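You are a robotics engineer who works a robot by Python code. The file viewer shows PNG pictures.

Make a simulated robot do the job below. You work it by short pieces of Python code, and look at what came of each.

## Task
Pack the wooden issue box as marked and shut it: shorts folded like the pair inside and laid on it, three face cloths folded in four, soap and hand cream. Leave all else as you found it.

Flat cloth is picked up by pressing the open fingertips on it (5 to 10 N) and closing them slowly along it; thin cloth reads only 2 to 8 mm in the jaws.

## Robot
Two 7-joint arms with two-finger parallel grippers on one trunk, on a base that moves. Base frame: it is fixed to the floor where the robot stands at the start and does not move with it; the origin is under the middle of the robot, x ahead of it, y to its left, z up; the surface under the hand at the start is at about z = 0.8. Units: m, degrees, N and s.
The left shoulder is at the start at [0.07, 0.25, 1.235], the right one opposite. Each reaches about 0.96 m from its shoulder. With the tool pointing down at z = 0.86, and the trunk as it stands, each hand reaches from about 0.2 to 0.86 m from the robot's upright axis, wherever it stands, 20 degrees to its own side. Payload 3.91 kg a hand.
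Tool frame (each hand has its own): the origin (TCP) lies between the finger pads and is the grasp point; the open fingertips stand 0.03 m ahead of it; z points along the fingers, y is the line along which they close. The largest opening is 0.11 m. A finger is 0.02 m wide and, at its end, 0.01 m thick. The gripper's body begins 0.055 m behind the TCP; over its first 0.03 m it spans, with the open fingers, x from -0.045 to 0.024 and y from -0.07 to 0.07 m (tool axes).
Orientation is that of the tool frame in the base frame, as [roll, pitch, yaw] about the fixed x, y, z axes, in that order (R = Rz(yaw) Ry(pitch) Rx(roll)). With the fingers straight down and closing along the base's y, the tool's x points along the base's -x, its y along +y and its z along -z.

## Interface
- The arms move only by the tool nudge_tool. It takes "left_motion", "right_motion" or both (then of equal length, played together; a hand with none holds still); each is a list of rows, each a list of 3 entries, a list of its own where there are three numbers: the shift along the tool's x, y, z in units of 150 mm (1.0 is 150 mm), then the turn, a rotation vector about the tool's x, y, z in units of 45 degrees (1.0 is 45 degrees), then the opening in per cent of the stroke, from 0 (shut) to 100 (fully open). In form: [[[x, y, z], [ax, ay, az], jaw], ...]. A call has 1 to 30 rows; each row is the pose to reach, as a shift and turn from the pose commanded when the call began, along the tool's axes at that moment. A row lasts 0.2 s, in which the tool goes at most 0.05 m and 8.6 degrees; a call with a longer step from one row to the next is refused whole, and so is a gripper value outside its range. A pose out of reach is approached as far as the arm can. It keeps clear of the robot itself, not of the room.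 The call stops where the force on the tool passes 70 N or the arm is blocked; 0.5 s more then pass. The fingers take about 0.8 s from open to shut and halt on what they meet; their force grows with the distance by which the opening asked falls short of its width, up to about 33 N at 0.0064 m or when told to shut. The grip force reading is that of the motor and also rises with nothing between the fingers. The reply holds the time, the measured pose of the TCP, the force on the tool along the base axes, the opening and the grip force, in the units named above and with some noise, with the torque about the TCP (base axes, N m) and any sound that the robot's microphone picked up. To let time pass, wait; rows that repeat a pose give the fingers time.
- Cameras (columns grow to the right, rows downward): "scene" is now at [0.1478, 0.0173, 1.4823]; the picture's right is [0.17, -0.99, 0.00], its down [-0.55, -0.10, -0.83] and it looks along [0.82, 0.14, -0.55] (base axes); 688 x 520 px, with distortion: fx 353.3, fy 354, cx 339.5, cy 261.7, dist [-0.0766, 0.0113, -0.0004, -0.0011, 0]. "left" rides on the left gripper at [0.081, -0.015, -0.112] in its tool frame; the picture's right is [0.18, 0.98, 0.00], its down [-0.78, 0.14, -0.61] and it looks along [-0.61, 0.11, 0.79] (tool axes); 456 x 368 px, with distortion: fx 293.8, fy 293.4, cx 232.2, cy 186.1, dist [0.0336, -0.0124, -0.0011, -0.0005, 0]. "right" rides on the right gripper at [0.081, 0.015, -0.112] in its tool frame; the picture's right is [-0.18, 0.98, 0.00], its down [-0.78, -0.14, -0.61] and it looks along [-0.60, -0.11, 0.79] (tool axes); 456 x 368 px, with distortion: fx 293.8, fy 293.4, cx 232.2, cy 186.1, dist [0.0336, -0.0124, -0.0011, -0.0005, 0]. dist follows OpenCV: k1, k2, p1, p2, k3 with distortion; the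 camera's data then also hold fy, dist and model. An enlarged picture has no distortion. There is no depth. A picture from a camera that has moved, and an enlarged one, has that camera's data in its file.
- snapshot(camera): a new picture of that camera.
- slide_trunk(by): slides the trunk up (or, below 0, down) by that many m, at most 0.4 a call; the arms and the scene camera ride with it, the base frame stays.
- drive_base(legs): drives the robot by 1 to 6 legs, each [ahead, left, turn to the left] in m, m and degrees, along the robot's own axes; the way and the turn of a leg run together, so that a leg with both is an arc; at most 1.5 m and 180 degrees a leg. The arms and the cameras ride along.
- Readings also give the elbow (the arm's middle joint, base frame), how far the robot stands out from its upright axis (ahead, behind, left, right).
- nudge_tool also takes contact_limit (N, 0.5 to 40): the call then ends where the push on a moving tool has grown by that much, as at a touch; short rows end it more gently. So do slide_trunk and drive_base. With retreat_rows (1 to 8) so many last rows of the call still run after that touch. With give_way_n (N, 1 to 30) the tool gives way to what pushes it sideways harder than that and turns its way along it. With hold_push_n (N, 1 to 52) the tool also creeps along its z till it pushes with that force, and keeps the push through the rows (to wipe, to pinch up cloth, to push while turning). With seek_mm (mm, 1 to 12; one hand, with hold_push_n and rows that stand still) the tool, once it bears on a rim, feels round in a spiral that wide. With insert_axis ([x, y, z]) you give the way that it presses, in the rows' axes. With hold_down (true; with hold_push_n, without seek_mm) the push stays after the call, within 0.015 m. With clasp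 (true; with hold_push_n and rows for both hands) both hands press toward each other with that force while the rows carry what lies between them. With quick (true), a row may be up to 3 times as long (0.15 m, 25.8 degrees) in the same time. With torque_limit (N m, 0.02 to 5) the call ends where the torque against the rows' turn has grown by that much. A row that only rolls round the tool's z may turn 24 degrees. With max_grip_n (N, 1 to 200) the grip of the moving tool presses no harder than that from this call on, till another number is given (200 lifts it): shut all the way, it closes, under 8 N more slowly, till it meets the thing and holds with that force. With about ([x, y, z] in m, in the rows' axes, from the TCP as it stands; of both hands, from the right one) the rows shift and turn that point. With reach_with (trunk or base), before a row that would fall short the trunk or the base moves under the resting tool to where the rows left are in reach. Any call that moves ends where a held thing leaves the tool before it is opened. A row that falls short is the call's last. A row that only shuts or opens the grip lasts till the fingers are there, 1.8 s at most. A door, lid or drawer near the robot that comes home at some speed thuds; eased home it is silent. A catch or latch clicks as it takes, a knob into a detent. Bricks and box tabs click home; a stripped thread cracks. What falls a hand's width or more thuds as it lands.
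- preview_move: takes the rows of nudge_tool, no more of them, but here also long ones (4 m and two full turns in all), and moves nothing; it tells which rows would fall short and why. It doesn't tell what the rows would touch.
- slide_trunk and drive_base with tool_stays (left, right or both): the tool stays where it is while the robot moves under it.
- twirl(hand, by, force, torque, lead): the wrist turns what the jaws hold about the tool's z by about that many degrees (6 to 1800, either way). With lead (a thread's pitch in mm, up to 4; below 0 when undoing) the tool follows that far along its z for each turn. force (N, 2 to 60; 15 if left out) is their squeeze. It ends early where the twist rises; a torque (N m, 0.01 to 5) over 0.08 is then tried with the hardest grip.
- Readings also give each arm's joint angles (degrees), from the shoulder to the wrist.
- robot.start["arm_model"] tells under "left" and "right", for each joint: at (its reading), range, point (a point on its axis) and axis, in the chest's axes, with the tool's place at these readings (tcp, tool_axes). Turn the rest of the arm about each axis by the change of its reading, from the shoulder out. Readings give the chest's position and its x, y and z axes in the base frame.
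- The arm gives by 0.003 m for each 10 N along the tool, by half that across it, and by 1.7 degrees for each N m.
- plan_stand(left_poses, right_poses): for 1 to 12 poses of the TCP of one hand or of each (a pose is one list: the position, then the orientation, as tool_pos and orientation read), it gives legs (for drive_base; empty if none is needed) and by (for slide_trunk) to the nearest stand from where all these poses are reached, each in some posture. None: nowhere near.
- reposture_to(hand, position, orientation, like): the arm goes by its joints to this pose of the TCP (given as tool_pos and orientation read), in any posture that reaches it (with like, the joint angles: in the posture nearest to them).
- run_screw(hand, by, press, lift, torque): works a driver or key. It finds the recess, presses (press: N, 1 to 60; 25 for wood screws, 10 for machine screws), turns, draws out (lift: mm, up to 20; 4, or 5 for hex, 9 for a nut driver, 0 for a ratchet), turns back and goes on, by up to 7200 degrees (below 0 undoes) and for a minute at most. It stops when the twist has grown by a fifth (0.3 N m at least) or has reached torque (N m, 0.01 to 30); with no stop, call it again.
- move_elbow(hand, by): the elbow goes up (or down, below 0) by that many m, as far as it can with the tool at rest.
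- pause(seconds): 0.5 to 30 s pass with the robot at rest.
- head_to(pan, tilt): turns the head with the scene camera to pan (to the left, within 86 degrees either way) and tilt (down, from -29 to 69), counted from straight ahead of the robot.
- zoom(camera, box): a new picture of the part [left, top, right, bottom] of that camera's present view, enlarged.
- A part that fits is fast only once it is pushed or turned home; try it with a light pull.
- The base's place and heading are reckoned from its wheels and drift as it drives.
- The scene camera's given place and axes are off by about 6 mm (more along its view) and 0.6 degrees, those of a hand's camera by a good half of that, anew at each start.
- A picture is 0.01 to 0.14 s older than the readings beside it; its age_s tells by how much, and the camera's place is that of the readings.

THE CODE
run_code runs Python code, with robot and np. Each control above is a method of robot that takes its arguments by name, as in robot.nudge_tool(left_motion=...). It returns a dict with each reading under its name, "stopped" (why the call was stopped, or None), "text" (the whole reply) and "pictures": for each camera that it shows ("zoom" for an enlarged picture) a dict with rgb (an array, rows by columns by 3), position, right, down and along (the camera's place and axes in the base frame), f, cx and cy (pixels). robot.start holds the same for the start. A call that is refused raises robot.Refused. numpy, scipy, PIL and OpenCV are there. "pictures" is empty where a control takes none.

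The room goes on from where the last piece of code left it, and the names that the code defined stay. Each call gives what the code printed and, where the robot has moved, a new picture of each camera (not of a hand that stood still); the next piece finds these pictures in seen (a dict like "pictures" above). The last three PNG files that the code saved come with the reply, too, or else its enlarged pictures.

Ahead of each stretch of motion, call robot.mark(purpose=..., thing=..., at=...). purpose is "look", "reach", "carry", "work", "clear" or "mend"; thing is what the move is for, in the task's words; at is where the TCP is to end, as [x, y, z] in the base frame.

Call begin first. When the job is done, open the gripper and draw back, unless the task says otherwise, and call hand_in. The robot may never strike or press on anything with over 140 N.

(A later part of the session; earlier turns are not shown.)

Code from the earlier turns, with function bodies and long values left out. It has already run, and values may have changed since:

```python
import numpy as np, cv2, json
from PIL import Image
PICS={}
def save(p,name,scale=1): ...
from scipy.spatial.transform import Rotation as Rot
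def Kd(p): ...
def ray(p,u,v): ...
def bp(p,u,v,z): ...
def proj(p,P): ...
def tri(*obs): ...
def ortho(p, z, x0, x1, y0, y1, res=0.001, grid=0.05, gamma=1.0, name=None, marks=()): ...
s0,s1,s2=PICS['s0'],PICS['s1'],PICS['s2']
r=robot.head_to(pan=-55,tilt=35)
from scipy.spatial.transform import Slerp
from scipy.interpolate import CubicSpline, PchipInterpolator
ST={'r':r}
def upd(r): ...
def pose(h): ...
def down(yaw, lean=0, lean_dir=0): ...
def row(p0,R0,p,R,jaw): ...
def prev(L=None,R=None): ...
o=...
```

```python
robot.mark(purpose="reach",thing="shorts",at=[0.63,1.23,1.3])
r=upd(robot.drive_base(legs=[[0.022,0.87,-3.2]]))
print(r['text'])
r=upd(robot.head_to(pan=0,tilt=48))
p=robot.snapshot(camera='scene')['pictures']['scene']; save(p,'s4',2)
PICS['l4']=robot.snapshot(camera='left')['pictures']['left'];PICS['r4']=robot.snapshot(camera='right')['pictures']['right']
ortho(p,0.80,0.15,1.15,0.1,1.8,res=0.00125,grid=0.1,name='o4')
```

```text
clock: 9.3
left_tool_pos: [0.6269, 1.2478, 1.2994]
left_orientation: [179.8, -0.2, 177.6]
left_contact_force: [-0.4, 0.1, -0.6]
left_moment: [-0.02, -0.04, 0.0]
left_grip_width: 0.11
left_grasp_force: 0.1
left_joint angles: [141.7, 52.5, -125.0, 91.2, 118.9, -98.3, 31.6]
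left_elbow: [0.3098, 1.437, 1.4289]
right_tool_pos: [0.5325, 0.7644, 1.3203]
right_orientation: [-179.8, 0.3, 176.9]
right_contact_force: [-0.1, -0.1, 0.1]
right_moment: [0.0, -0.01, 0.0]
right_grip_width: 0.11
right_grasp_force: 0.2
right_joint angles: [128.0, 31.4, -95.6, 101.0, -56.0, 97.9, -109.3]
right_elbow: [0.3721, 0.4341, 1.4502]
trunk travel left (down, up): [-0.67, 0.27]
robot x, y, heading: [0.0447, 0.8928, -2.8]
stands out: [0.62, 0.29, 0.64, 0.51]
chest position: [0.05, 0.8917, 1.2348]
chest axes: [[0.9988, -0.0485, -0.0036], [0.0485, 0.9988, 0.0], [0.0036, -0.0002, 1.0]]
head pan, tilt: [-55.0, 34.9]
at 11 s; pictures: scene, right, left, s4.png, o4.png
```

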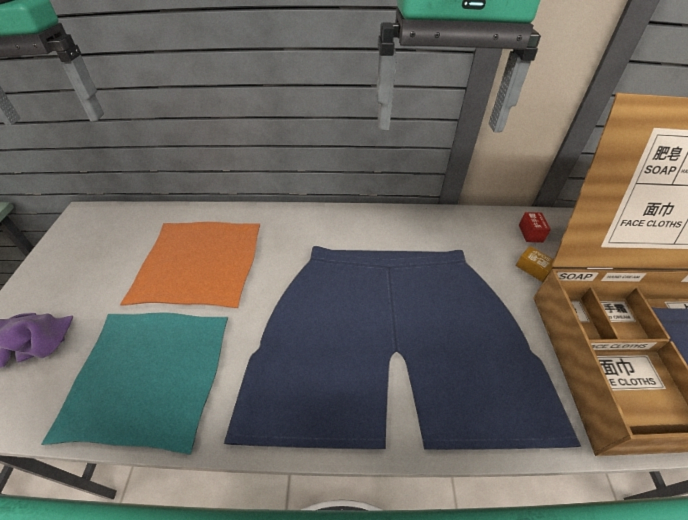

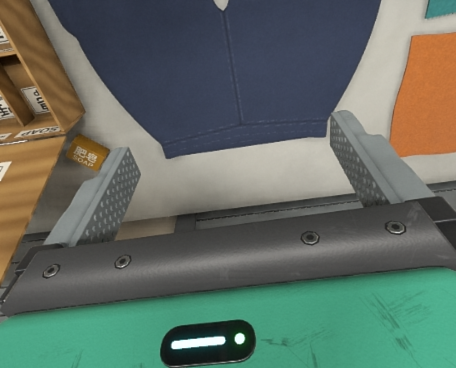

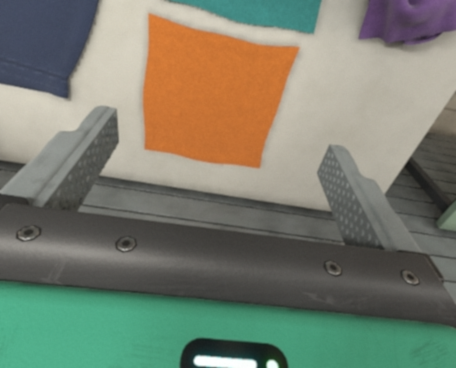

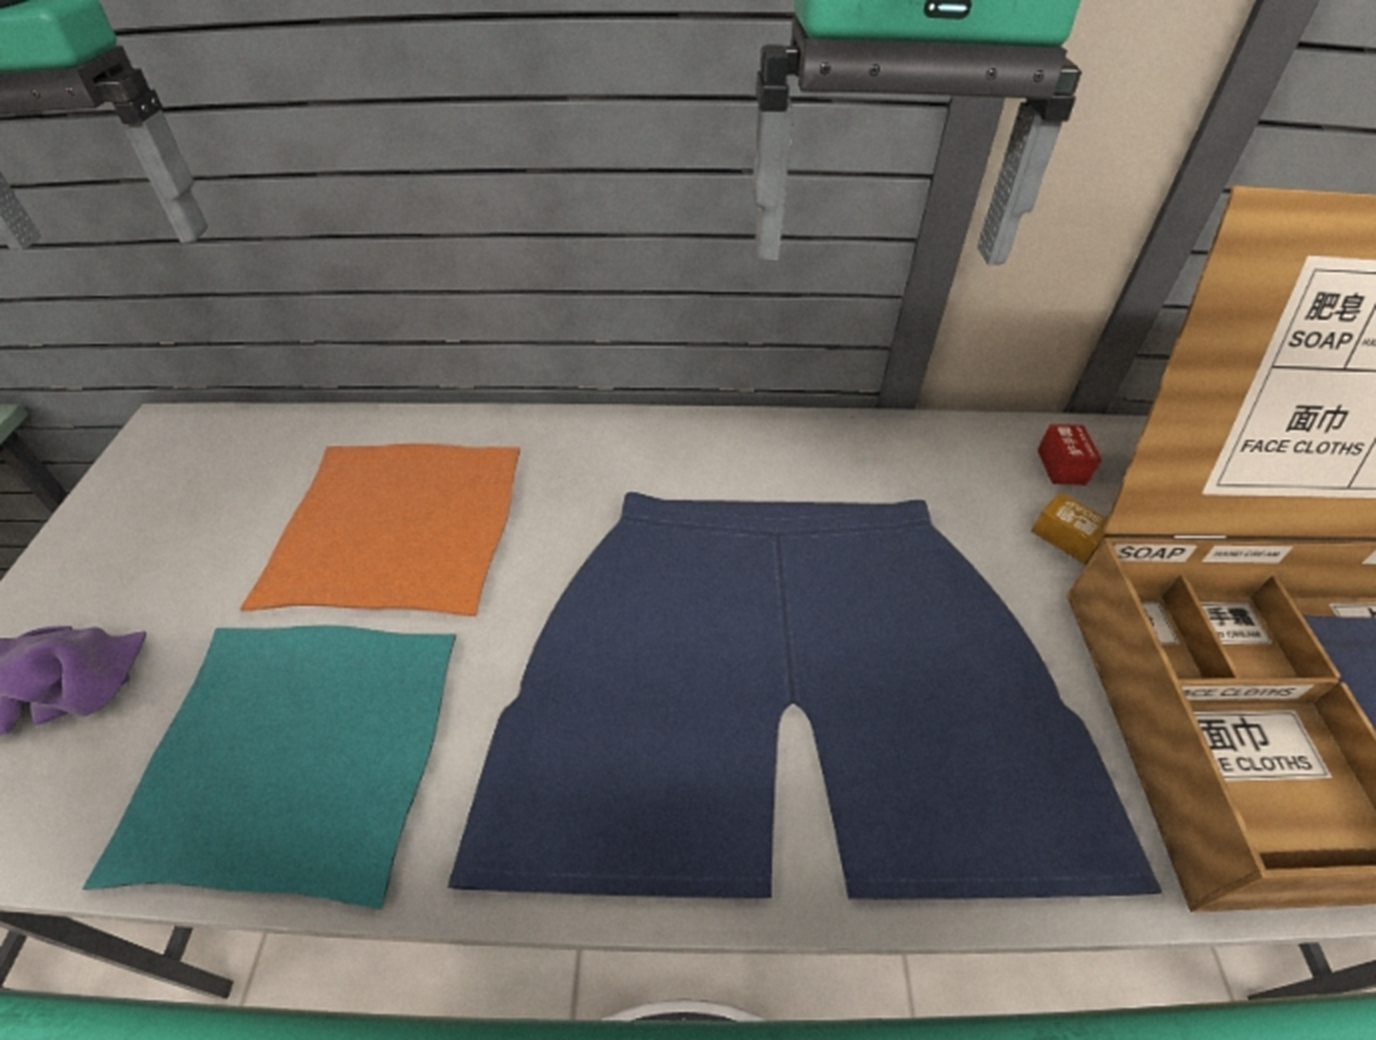

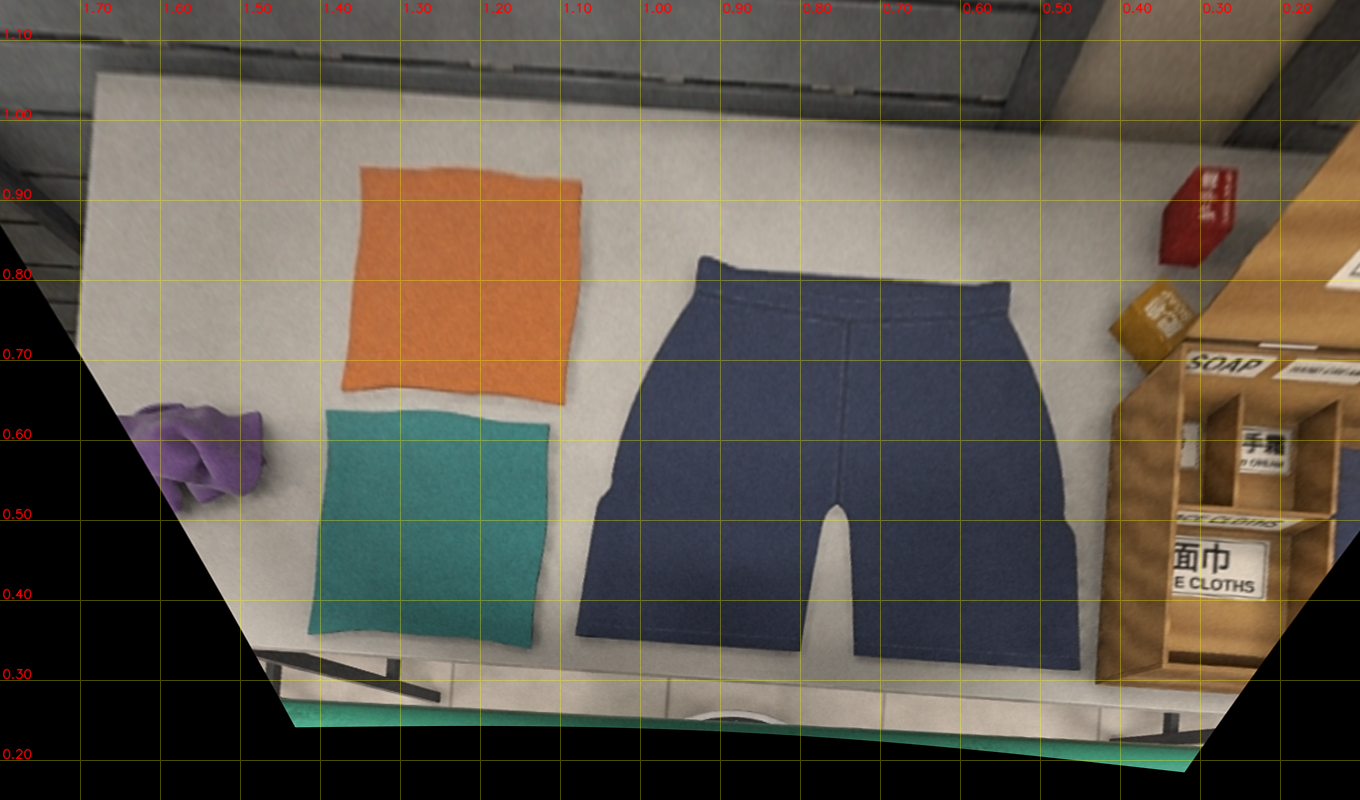

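```python
z=robot.zoom(camera='scene',box=[490,195,600,295])['pictures']['zoom']; save(z,'z6',1.5)
s4,l4,r4=PICS['s4'],PICS['l4'],PICS['r4']
print(tri((s4,462,250),(r4,165,159)),tri((s4,313,246),(r4,328,137),(l4,68,98)),tri((s4,397,351),(r4,223,10)))
print(tri((s4,260,224),(l4,145,149)),tri((s4,163,224),(l4,261,167)),tri((s4,238,307.5),(l4,149,13)),tri((s4,121,305),(l4,299,47)))
K4={'wL':(313,246),'wR':(463,250),'crotch':(397,351),'hLo':(224.5,443.5),'hLi':(385.5,448.5),'hRi':(424,449),'hRo':(581,446),'cw':(389,267),'boxFL':(596,454),'boxBL':(535,299),'bandL':(310,259),'bandR':(466,262)}
for k,v in K4.items(): print(k,bp(s4,*v,0.80))
z=robot.zoom(camera='scene',box=[210,230,420,460])['pictures']['zoom']; PICS['z7']=z
Image.fromarray((255*(z['rgb']/255.)**0.6).astype(np.uint8)).resize((1376,1032),Image.LANCZOS).save('z7.png')
```

```text
(array([0.8366, 0.5091, 0.7559]), [0.004350714515991328, 0.004350714515991231]) (array([0.8359, 0.9265, 0.7966]), [0.003550886583086998, 0.007629931096266816, 0.004614264865809658]) (array([0.5325, 0.7468, 0.7754]), [0.0003378565558074264, 0.00033785655580746156])
(array([0.9469, 1.0778, 0.777 ]), [0.0004566252967252404, 0.00045662529672513914]) (array([0.9715, 1.3732, 0.766 ]), [0.00304907915000179, 0.003049079150002151]) (array([0.6518, 1.0992, 0.7851]), [0.0021527950124598846, 0.0021527950124596634]) (array([0.6722, 1.3872, 0.7798]), [0.00433447296475341, 0.004334472964753504])
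wL [0.8284 0.9242 0.8   ]
wR [0.796  0.5344 0.8   ]
crotch [0.5198 0.7515 0.8   ]
hLo [0.3553 1.0789 0.8   ]
hLi [0.3354 0.7989 0.8   ]
hRi [0.3304 0.7323 0.8   ]
hRo [0.3119 0.449  0.8   ]
cw [0.7472 0.7364 0.8   ]
boxFL [0.2963 0.4274 0.8   ]
boxBL [0.6321 0.4057 0.8   ]
bandL [0.7831 0.9317 0.8   ]
bandR [0.7544 0.5385 0.8   ]
at 11 s; pictures: z6.png, z7.png
```

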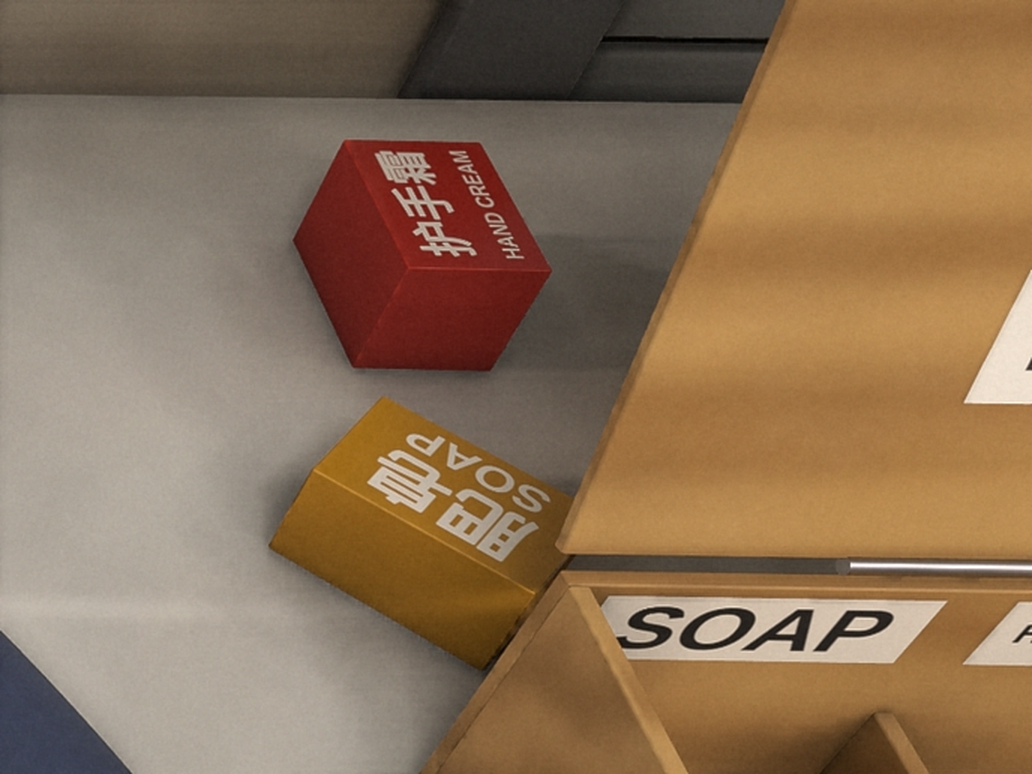

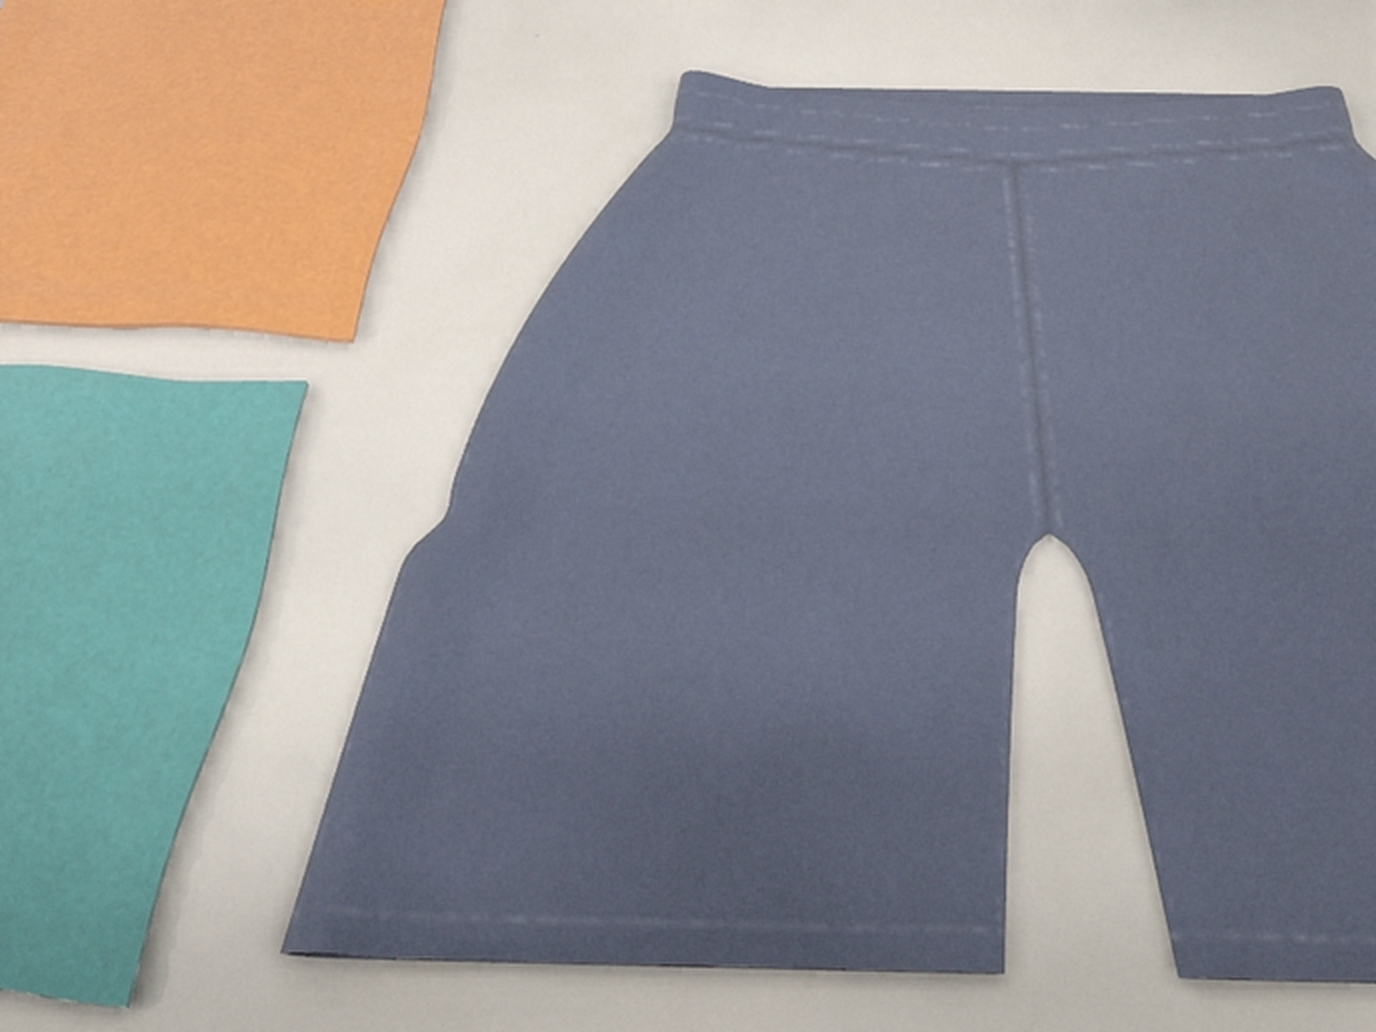

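```python
def jaw(h): return ST.get('jaw_'+h,0.11)
def build(h,wps,ts,tt):
    p0,R0=pose(h)
    P=np.array([p0]+[np.array(w[0],float) for w in wps])
    Rs=[R0]+[w[1] for w in wps]
    J=np.array([jaw(h)]+[w[2] for w in wps])
    T=np.array([0]+list(ts),float)
    if len(wps)==1:
        s=tt/T[-1]; Pp=P[0]+s[:,None]*(P[1]-P[0])
    else:
        Pp=PchipInterpolator(T,P,axis=0)(tt) if ST.get('pchip',True) else CubicSpline(T,P,axis=0,bc_type='natural')(tt)
    Rr=Slerp(T,Rot.concatenate(Rs))(np.clip(tt,0,T[-1]))
    return Pp,Rr,np.interp(tt,T,J)
def ease(n,a=0.2):
    # trapezoid-like profile, n samples in (0,1]
    t=np.linspace(0,1,2001); v=np.minimum(1,np.minimum((t+0.02)/a,(1.02-t)/a)); s=np.cumsum(v); s=(s-s[0])/(s[-1]-s[0])
    return np.interp(np.arange(1,n+1)/n,t,s)
def plan(L=None,R=None,ts=None,v=0.042,w=7.5,nmin=2):
    W={h:x for h,x in (('left',L),('right',R)) if x is not None}
    if ts is None:
        seg=None
        for h,x in W.items():
            p,Rr=pose(h); d=[]
            for q in x:
                d.append(max(np.linalg.norm(np.array(q[0])-p)/v,np.degrees((Rr.inv()*q[1]).magnitude())/w,0.3)); p,Rr=np.array(q[0],float),q[1]
            seg=np.array(d) if seg is None else np.maximum(seg,d)
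        ts=np.cumsum(seg)
    for n in range(nmin,200):
        tt=ease(n,min(0.3,3.0/n))*ts[-1]; out={};ok=True
        for h,x in W.items():
            Pp,Rr,J=build(h,x,ts,tt); p0,R0=pose(h)
            dp=np.linalg.norm(np.diff(np.vstack([p0,Pp]),axis=0),axis=1).max()
            RA=Rot.concatenate([R0,Rr]); dr=np.degrees((RA[:-1].inv()*RA[1:]).magnitude()).max()
            if dp>v*1.08 or dp>0.049 or dr>min(w*1.08,8.4): ok=False
            out[h]=(Pp,Rr,J)
        if ok: return out,n
def brief(r):
    s='t=%.1f stopped=%s'%(r['clock'],r['stopped'])
    for h in ('left','right'):
        s+='\n %s p=%s o=%s F=%s w=%s g=%s q=%s'%(h,list(r[h+'_tool_pos']),list(r[h+'_orientation']),list(r[h+'_contact_force']),r[h+'_grip_width'],r[h+'_grasp_force'],list(r[h+'_joint angles']))
    known=('clock','left_','right_','trunk travel','robot x','stands out','chest','head pan')
    ex=[l for l in r['text'].split('\n') if l and not l.startswith(known)]
    print(s+'\n base %s chest z %s'%(list(r['robot x, y, heading']),r['chest position'][2])+('\n '+' | '.join(ex) if ex else ''))
def move(L=None,R=None,ts=None,v=0.042,w=7.5,check=True,dry=False,nmin=2,quiet=False,**kw):
    out,n=plan(L,R,ts,v,w,nmin)
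    start={h:pose(h) for h in out}
    if check or dry:
        idx=np.unique(np.round(np.linspace(0,n-1,min(n,30))).astype(int))
        o=robot.preview_move(**{h+'_motion':[row(*start[h],out[h][0][i],out[h][1][i],out[h][2][i]) for i in idx] for h in out})
        if dry or 'every row is in reach' not in o['text'] or 'short' in o['text']:
            print('PREVIEW n=%d:'%n,o['text'])
            if dry: return out
            raise RuntimeError('not in reach')
    k=int(np.ceil(n/30)); b=np.round(np.linspace(0,n,k+1)).astype(int)
    for a,c in zip(b[:-1],b[1:]):
        r=upd(robot.nudge_tool(**{h+'_motion':[row(*start[h],out[h][0][i],out[h][1][i],out[h][2][i]) for i in range(a,c)] for h in out},**kw))
        for h in out: start[h]=(out[h][0][c-1],out[h][1][c-1]); ST['jaw_'+h]=float(out[h][2][c-1])
        if r['stopped']: break
    if not quiet: brief(r)
    return r
def snap(cam,name=None,scale=None):
    p=robot.snapshot(camera=cam)['pictures'][cam]
    if name:
        PICS[name]=p
        if scale: save(p,name,scale)
    return p
YW=176.6
gL=np.array([0.775,0.918]); gR=np.array([0.405,1.048])
Lw=[([0.70,1.16,1.20],down(YW),.08),([0.765,0.96,1.0],down(YW),.055),([*gL,0.92],down(YW),.05)]
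Rw=[([0.44,0.88,1.10],down(YW),.08),([0.405,1.02,0.96],down(YW),.055),([*gR,0.92],down(YW),.05)]
robot.mark(purpose="reach",thing="shorts (left side edge, waist and hem)",at=[*gL,0.82])
r=move(L=Lw,R=Rw)
snap('left','l5',2);snap('right','r5',2);snap('scene','s5')
```

```text
t=15.7 stopped=None
 left p=[0.774, 0.9178, 0.9209] o=[179.9, -0.1, 176.7] F=[-0.1, -0.1, -0.5] w=0.0501 g=0.0 q=[95.8, 7.2, -124.7, 59.1, 114.0, -64.8, 44.2]
 right p=[0.4041, 1.0473, 0.9209] o=[-180.0, -0.1, 176.4] F=[0.3, -0.3, 0.4] w=0.0507 g=0.1 q=[98.7, -13.5, -114.9, 101.5, -86.6, 62.1, -66.9]
 base [0.0447, 0.8929, -2.8] chest z 1.2354
 left joints allow a turn about the tool's z of: [210.0, -130.0] | right joints allow a turn about the tool's z of: [240.0, -100.0]
at 16 s; pictures: scene, right, left, l5.png, r5.png
```

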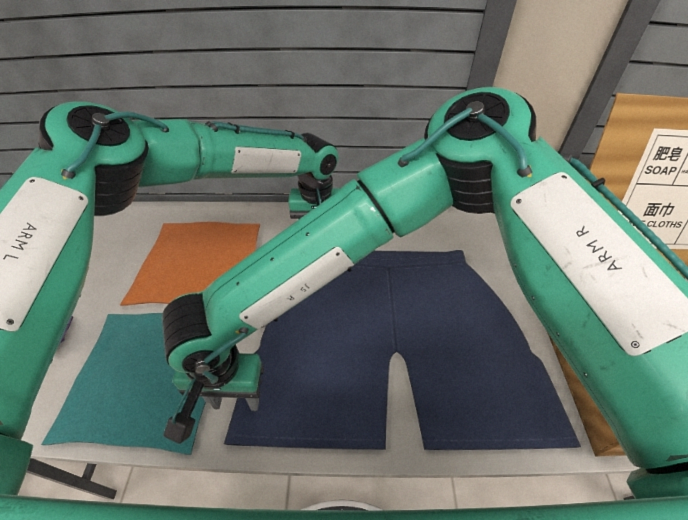

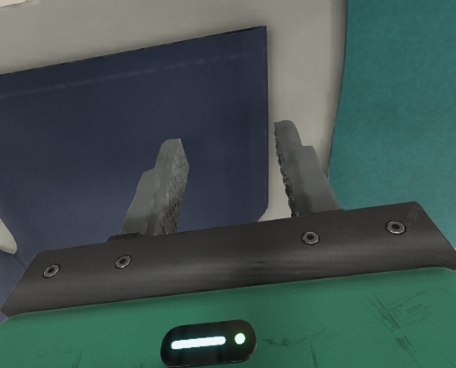

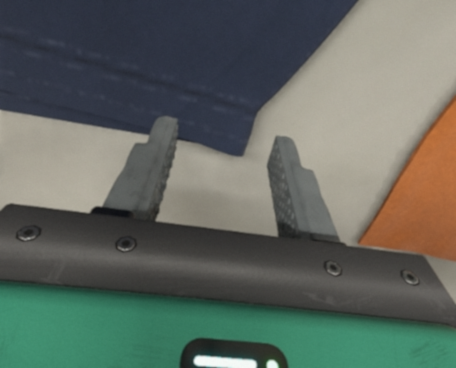

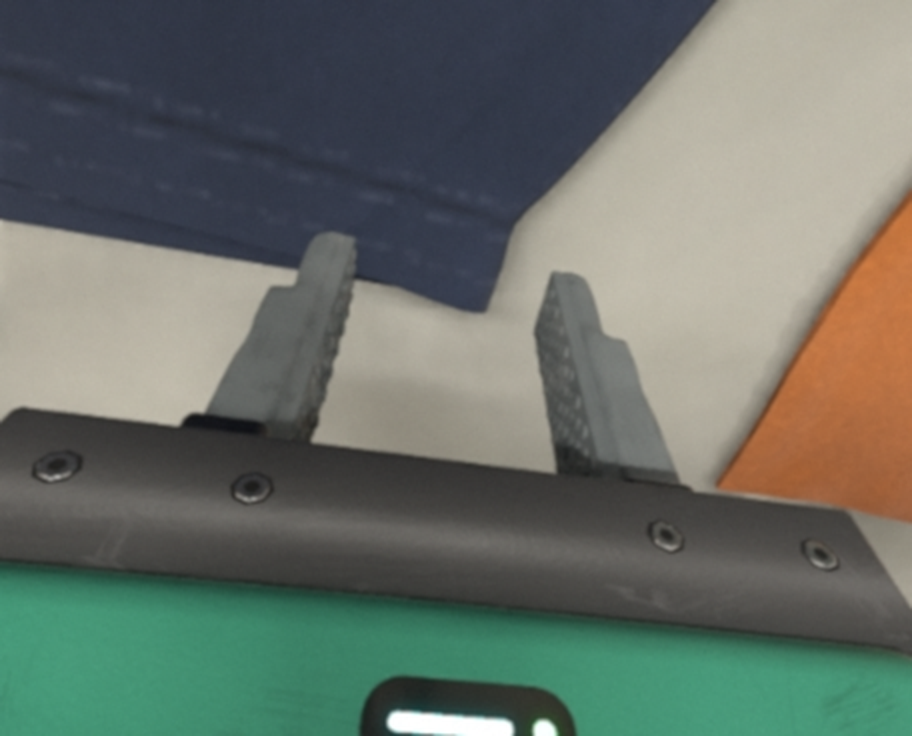

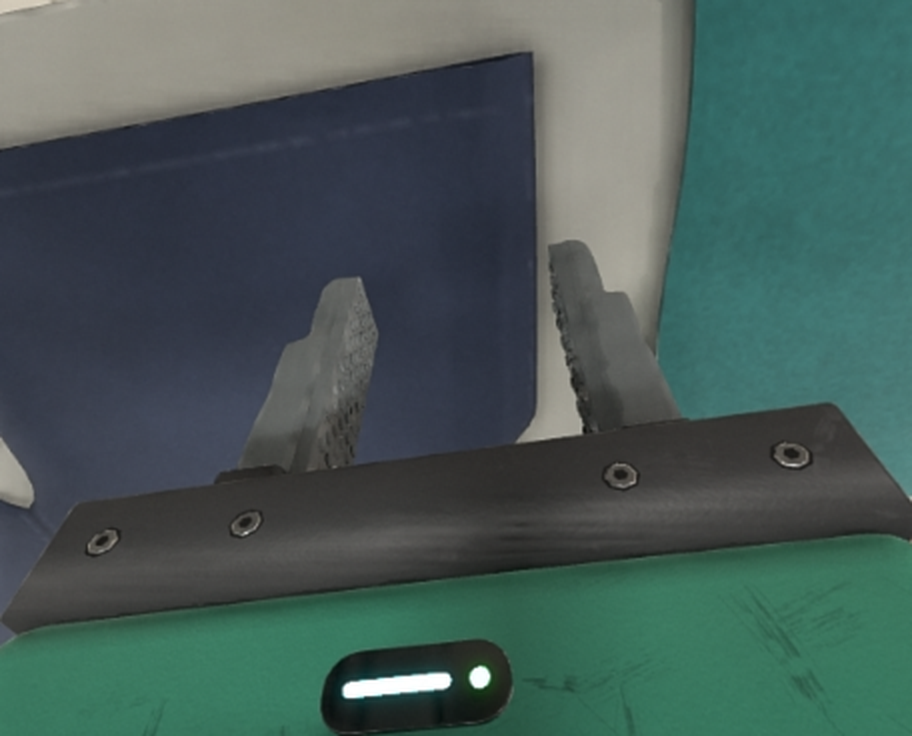

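```python
l5,r5=PICS['l5'],PICS['r5']
print('hem corner',tri((s4,224.5,443.5),(r5,266,26)))
print('waist corner',tri((s4,313,246),(l5,243.5,155.5)),tri((l4,68,98),(l5,243.5,155.5)),tri((r4,328,137),(l5,243.5,155.5)))
print('band',tri((s4,310,259),(l5,257,111)))
print('orange BR',tri((s4,260,224),(l5,360,242)),tri((l4,145,149),(l5,360,242)))
a=ortho(l5,0.79,0.66,0.90,0.82,1.06,res=0.0005,grid=0.02,gamma=0.7,marks=[gL])
b=ortho(r5,0.79,0.30,0.54,0.94,1.18,res=0.0005,grid=0.02,gamma=0.7,marks=[gR])
Image.fromarray(np.hstack([a,b])).save('o5.png')
```

```text
hem corner (array([0.3662, 1.0835, 0.7792]), [0.005608280622770062, 0.005608280622770214])
waist corner (array([0.8402, 0.9309, 0.7905]), [0.006323719234927823, 0.0063237192349276175]) (array([0.8261, 0.9348, 0.8124]), [0.0023677512801098806, 0.002367751280109947]) (array([0.8868, 0.9455, 0.7231]), [0.002805972705683841, 0.0028059727056835883])
band (array([0.7958, 0.9375, 0.7879]), [0.005107931268829247, 0.005107931268829473])
orange BR (array([0.9058, 1.0673, 0.822 ]), [0.006510652177799901, 0.006510652177800044]) (array([0.9305, 1.0842, 0.8058]), [0.0012338846120398283, 0.0012338846120403483])
at 16 s; pictures: o5.png
```

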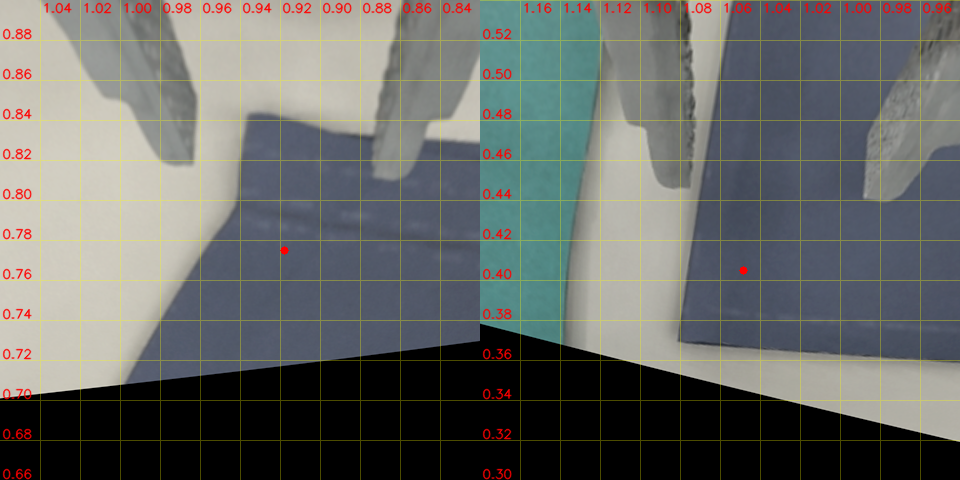

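```python
gL=np.array([0.785,0.913]); gR=np.array([0.41,1.039])
r=move(L=[([*gL,0.84],down(YW),.05)],R=[([*gR,0.84],down(YW),.05)],v=0.03,quiet=True)
def still(h,n,j=None): return [[[0,0,0],[0,0,0],float((jaw(h) if j is None else j)/0.11*100)] for _ in range(n)]
r=upd(robot.nudge_tool(left_motion=still('left',12),right_motion=still('right',12),hold_push_n=7))
brief(r)
```

```text
t=20.0 stopped=None
 left p=[0.7855, 0.9123, 0.8339] o=[180.0, 0.3, 176.7] F=[0.1, 0.2, 6.0] w=0.0501 g=0.0 q=[84.9, 3.3, -122.4, 46.8, 109.5, -62.7, 39.9]
 right p=[0.4102, 1.0386, 0.8321] o=[-179.7, 0.3, 176.8] F=[-1.0, -0.9, 7.2] w=0.0484 g=0.9 q=[85.7, -12.5, -119.1, 96.2, -98.4, 63.0, -67.7]
 base [0.0447, 0.8929, -2.8] chest z 1.235
 left joints allow a turn about the tool's z of: [210.0, -140.0] | right joints allow a turn about the tool's z of: [270.0, -100.0]
at 20 s; pictures: scene, right, left
```

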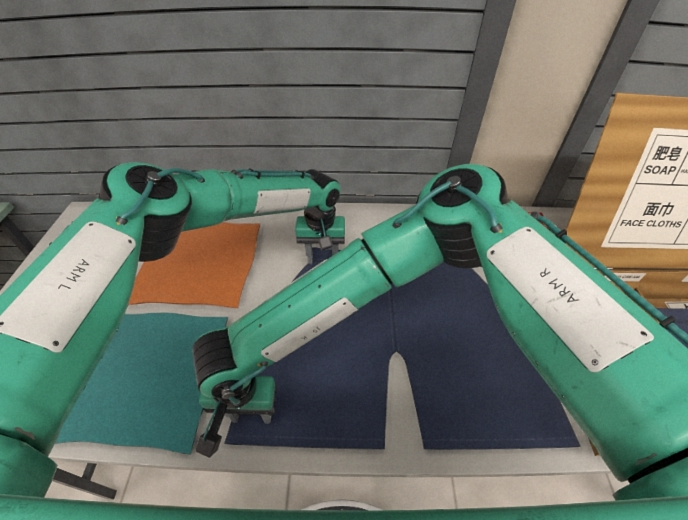

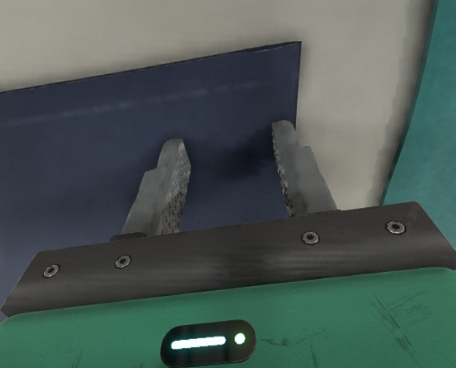

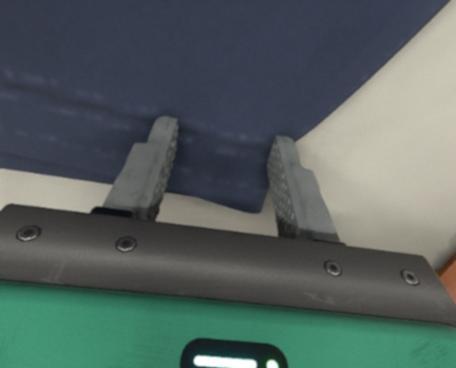

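```python
def close_rows(h,n=9,shift=(0,0,0),hold=3):
    j0=jaw(h); R0=pose(h)[1]; s=R0.inv().apply(np.array(shift,float)); s[2]=0
    rows=[[list(map(float,s*(i+1)/n/0.15)),[0,0,0],float(j0*(1-(i+1)/n)/0.11*100)] for i in range(n)]
    return rows+[rows[-1]]*hold
U=np.array([np.cos(np.radians(-3.6)),np.sin(np.radians(-3.6)),0]); V=np.array([-U[1],U[0],0]); Z=np.array([0,0,1.])
r=upd(robot.nudge_tool(left_motion=close_rows('left',shift=-0.018*V),right_motion=close_rows('right',shift=-0.018*V),hold_push_n=7))
ST['jaw_left']=ST['jaw_right']=0.0
brief(r)
snap('left','l6',2);snap('right','r6',2)
```

```text
t=22.6 stopped=None
 left p=[0.7844, 0.8951, 0.8351] o=[-180.0, 0.0, 176.4] F=[-1.7, 2.8, 8.1] w=0.0084 g=22.9 q=[84.1, 1.2, -121.5, 44.5, 109.4, -63.9, 39.7]
 right p=[0.4098, 1.0215, 0.8322] o=[179.8, 0.4, 176.7] F=[1.2, 1.3, 6.5] w=0.0095 g=29.9 q=[86.3, -10.1, -119.7, 99.2, -99.8, 62.1, -66.7]
 base [0.0447, 0.8929, -2.8] chest z 1.2349
 left joints allow a turn about the tool's z of: [210.0, -140.0] | right joints allow a turn about the tool's z of: [280.0, -100.0]
at 23 s; pictures: scene, right, left, l6.png, r6.png
```

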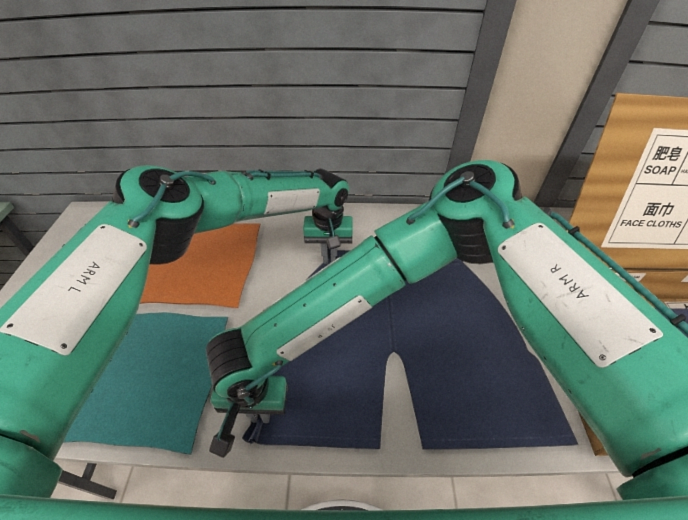

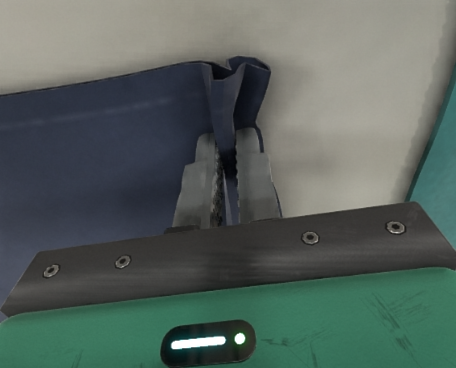

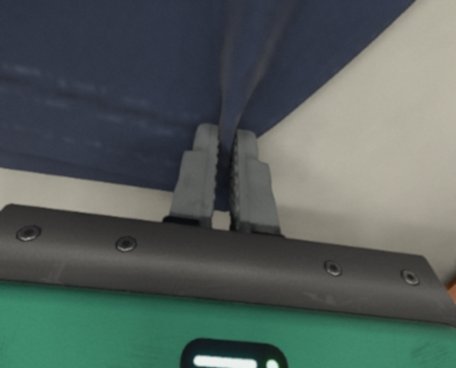

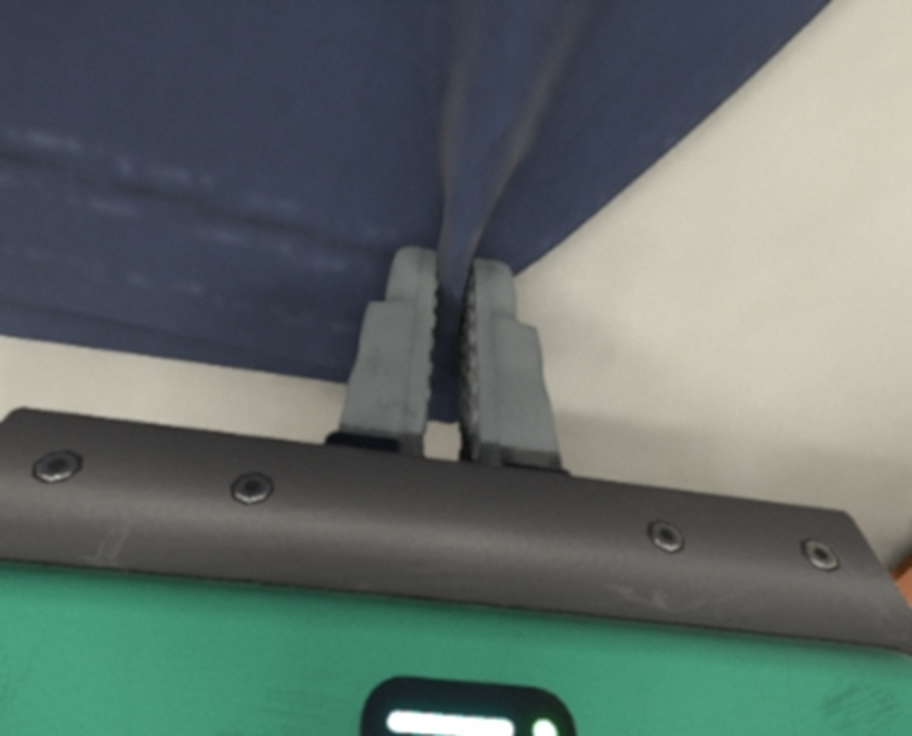

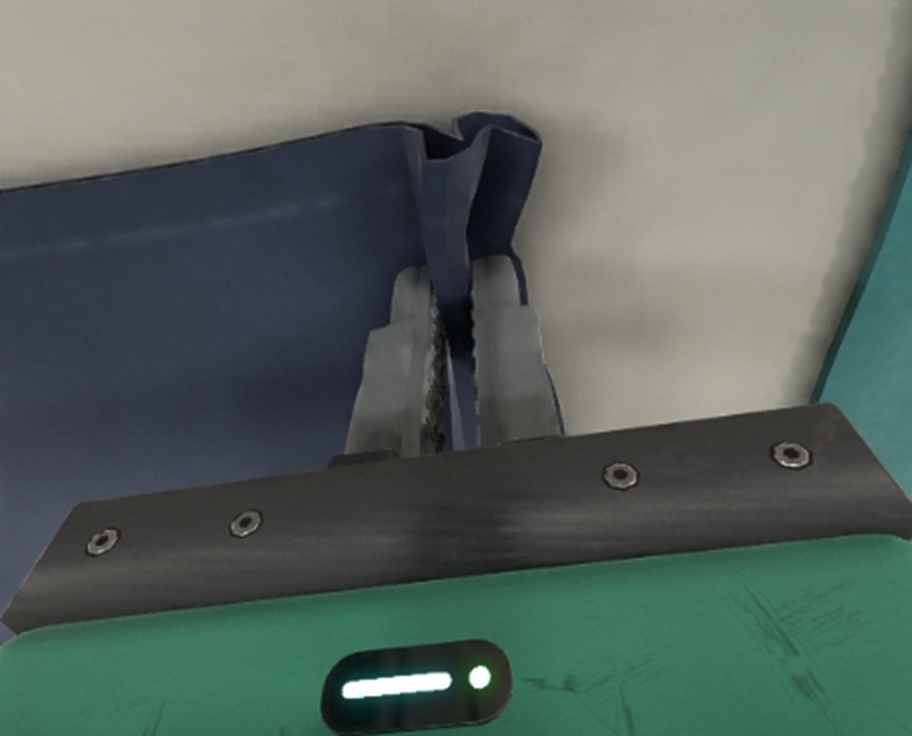

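```python
ZT=0.802
def tcp_from_tip(tip,R): return np.array(tip,float)-R.apply([0,0,0.03])
cL=np.array([0.7844,0.8951,ZT])-0.145*V; cR=np.array([0.4098,1.0215,ZT])-0.2515*V
def arc(c,d,s,hh,lean=0,j=0):
    R=down(YW,lean,266.4); return (tcp_from_tip(c+V*d*s+Z*hh,R),R,j)
prof=[(0.9,0.2),(0.6,0.52),(0.3,0.74),(0.05,0.85)]
robot.mark(purpose="work",thing="shorts (fold left leg onto right leg)",at=list(cL-0.135*V+Z*0.05))
r=move(L=[arc(cL,0.145,s,h*0.145) for s,h in prof],R=[arc(cR,0.2515,s,h*0.2515) for s,h in prof],v=0.03)
```

```text
t=26.3 stopped=None
 left p=[0.7752, 0.7567, 0.9526] o=[-180.0, 0.4, 176.5] F=[-0.5, 0.1, -0.7] w=0.0048 g=33.4 q=[90.1, -14.1, -117.0, 32.1, 113.0, -75.6, 42.6]
 right p=[0.3956, 0.7823, 1.0433] o=[-180.0, -0.5, 176.6] F=[0.1, -0.1, -0.5] w=0.0081 g=26.0 q=[110.4, 30.8, -110.0, 136.6, -84.0, 71.3, -77.7]
 base [0.0447, 0.8929, -2.8] chest z 1.2355
 left joints allow a turn about the tool's z of: [210.0, -130.0] | right joints allow a turn about the tool's z of: [250.0, -90.0]
at 26 s; pictures: scene, right, left
```

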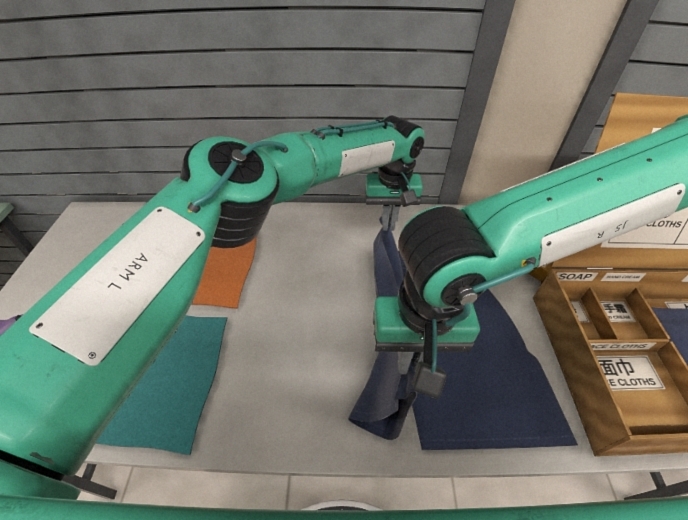

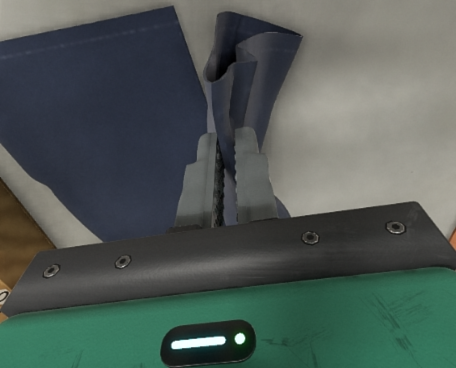

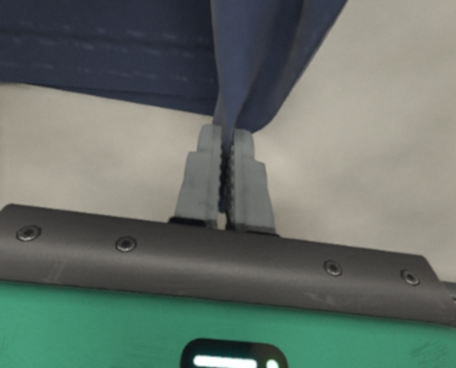

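```python
r=upd(robot.drive_base(legs=[[-0.003,-0.25,0]],tool_stays='both'))
brief(r)
p=snap('scene','s7',2); snap('left','l7');snap('right','r7')
ortho(p,0.803,0.25,0.95,0.25,1.05,res=0.001,grid=0.05,name='o7',gamma=0.7)
ortho(PICS['r7'],0.803,0.25,0.95,0.25,1.05,res=0.001,grid=0.05,name='o7r',gamma=0.7)
```

```text
t=33.5 stopped=None
 left p=[0.7736, 0.7553, 0.9521] o=[-179.8, 0.3, 176.4] F=[-0.6, 0.3, -0.5] w=0.0048 g=33.0 q=[97.5, 18.4, -120.6, 64.1, 109.6, -67.9, 39.3]
 right p=[0.3951, 0.7812, 1.043] o=[-179.8, -0.2, 176.5] F=[0.2, 0.1, -0.7] w=0.0081 g=26.3 q=[106.1, -6.9, -101.9, 105.7, -77.8, 72.9, -70.3]
 base [0.0274, 0.641, -3.0] chest z 1.235
at 34 s; pictures: scene, s7.png, o7.png, o7r.png
```

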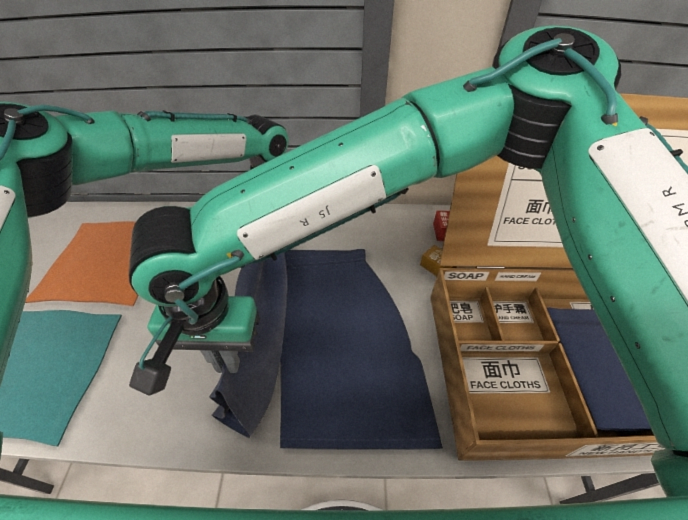

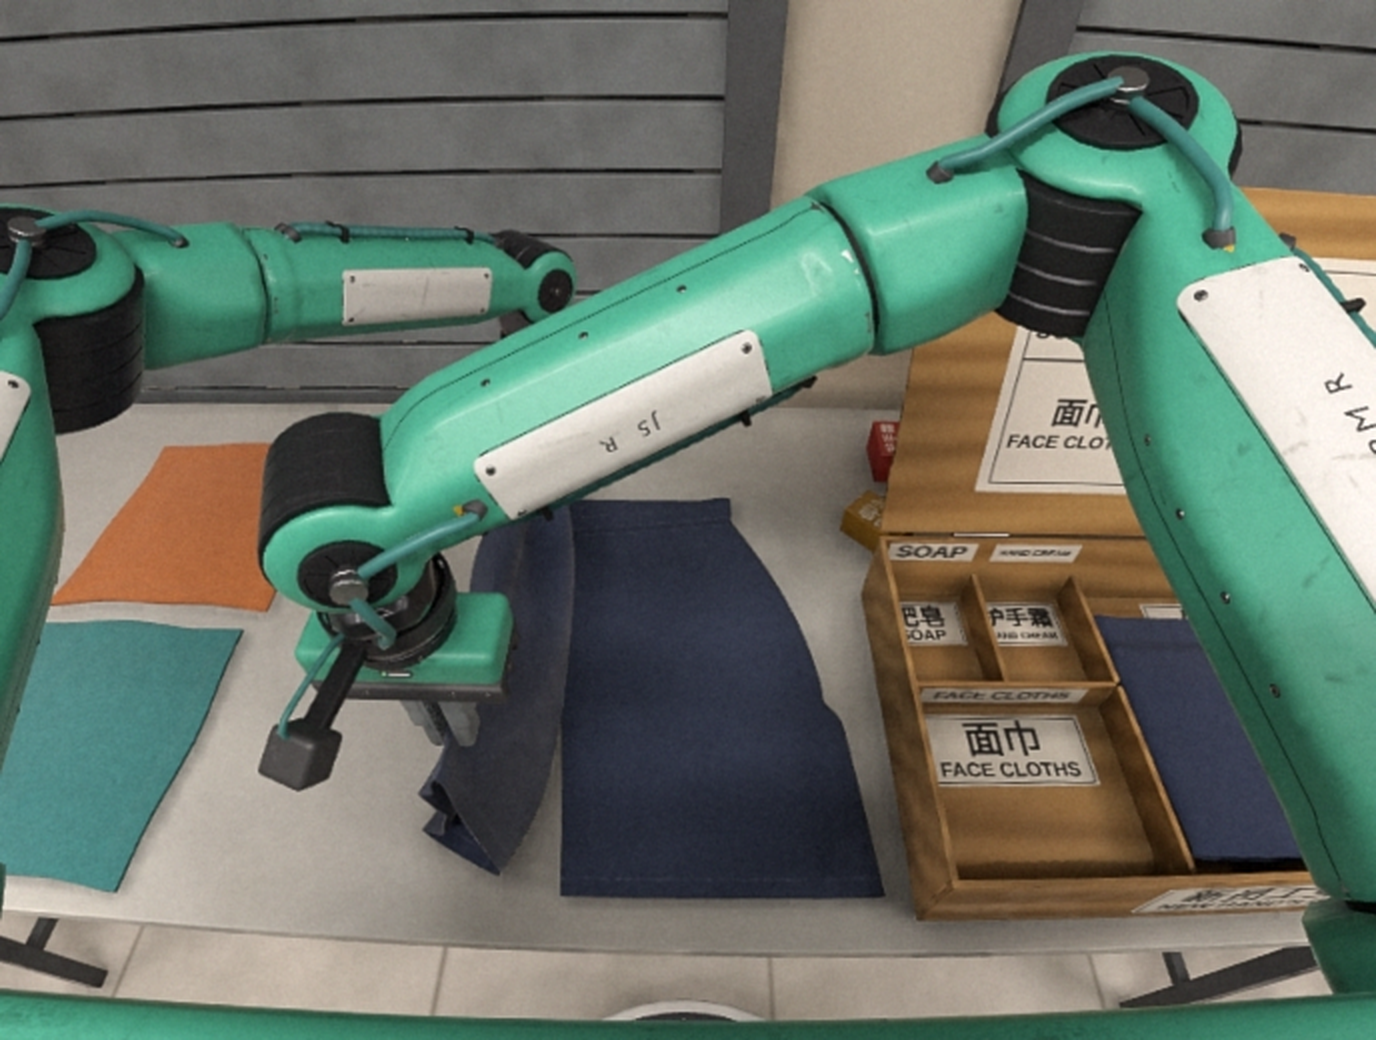

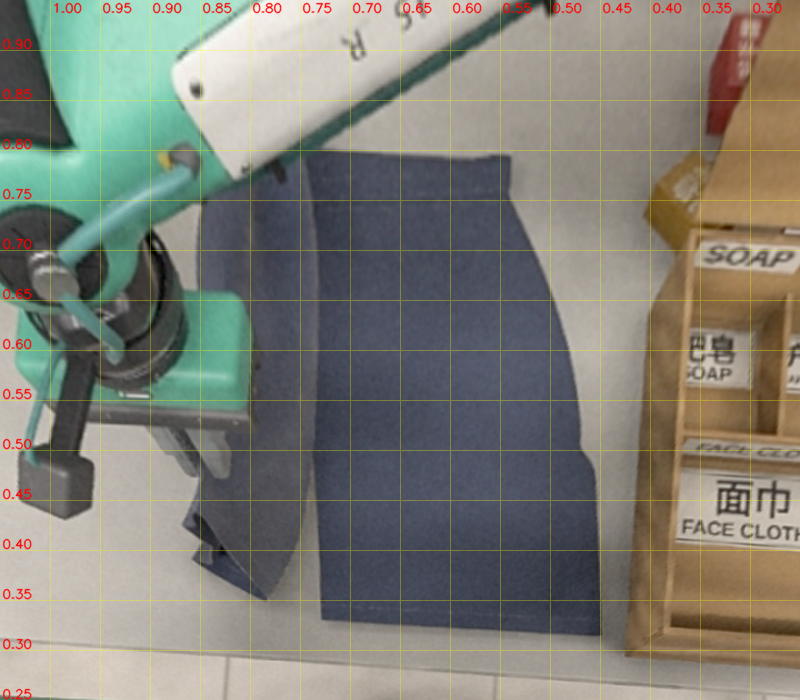

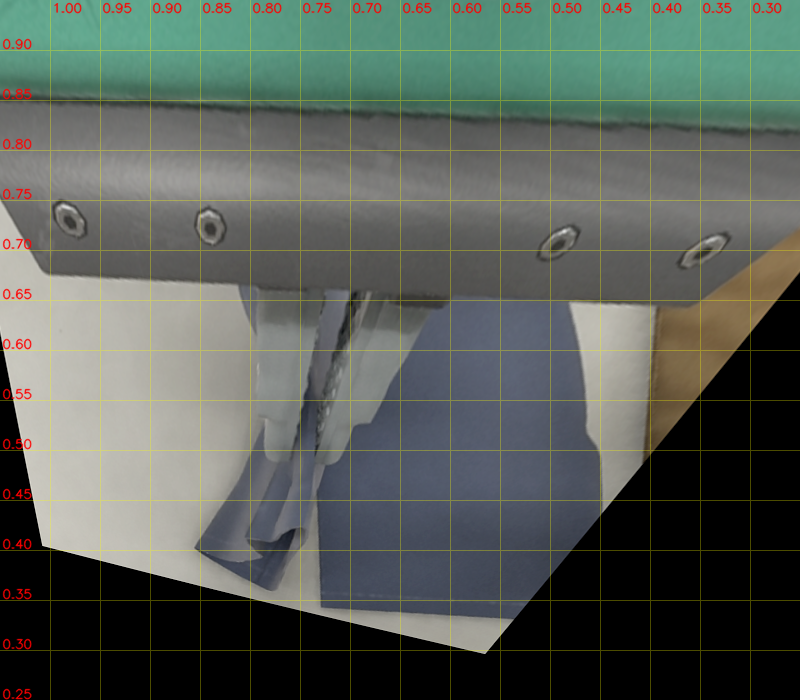

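```python
eL=np.array([0.759,0.612,ZT]); eR=np.array([0.372,0.520,ZT])
def arc2(e,d,s,hh,lean):
    R=down(YW,lean,266.4); return (tcp_from_tip(e+V*d*s+Z*hh,R),R,0)
prof=[(0.65,0.78,5),(0.3,0.56,10),(0.08,0.30,14)]
Lw=[arc2(eL,0.138,s,max(h*0.145,0.05),l*1.5) for s,h,l in prof]+[arc2(eL,0.138,0,0.03,24)]
Rw=[arc2(eR,0.245,s,h*0.25,l) for s,h,l in prof]+[arc2(eR,0.245,0,0.032,15)]
r=move(L=Lw,R=Rw,v=0.028)
p=snap('scene','s8',2);snap('left','l8',2);snap('right','r8',2)
```

```text
t=37.4 stopped=None
 left p=[0.7589, 0.5975, 0.8588] o=[156.0, 0.0, 176.5] F=[-0.4, 0.2, -0.4] w=0.0048 g=33.0 q=[80.0, -16.1, -122.7, 24.3, 95.1, -84.7, 42.5]
 right p=[0.3719, 0.5101, 0.863] o=[165.2, 0.0, 176.6] F=[0.3, -0.1, 0.1] w=0.0081 g=25.9 q=[88.9, 38.3, -126.9, 133.2, -122.7, 50.0, -75.3]
 base [0.0274, 0.641, -3.0] chest z 1.2353
 left joints allow a turn about the tool's z of: [210.0, -130.0] | right joints allow a turn about the tool's z of: [300.0, -110.0]
at 38 s; pictures: scene, right, left, s8.png, l8.png, r8.png
```

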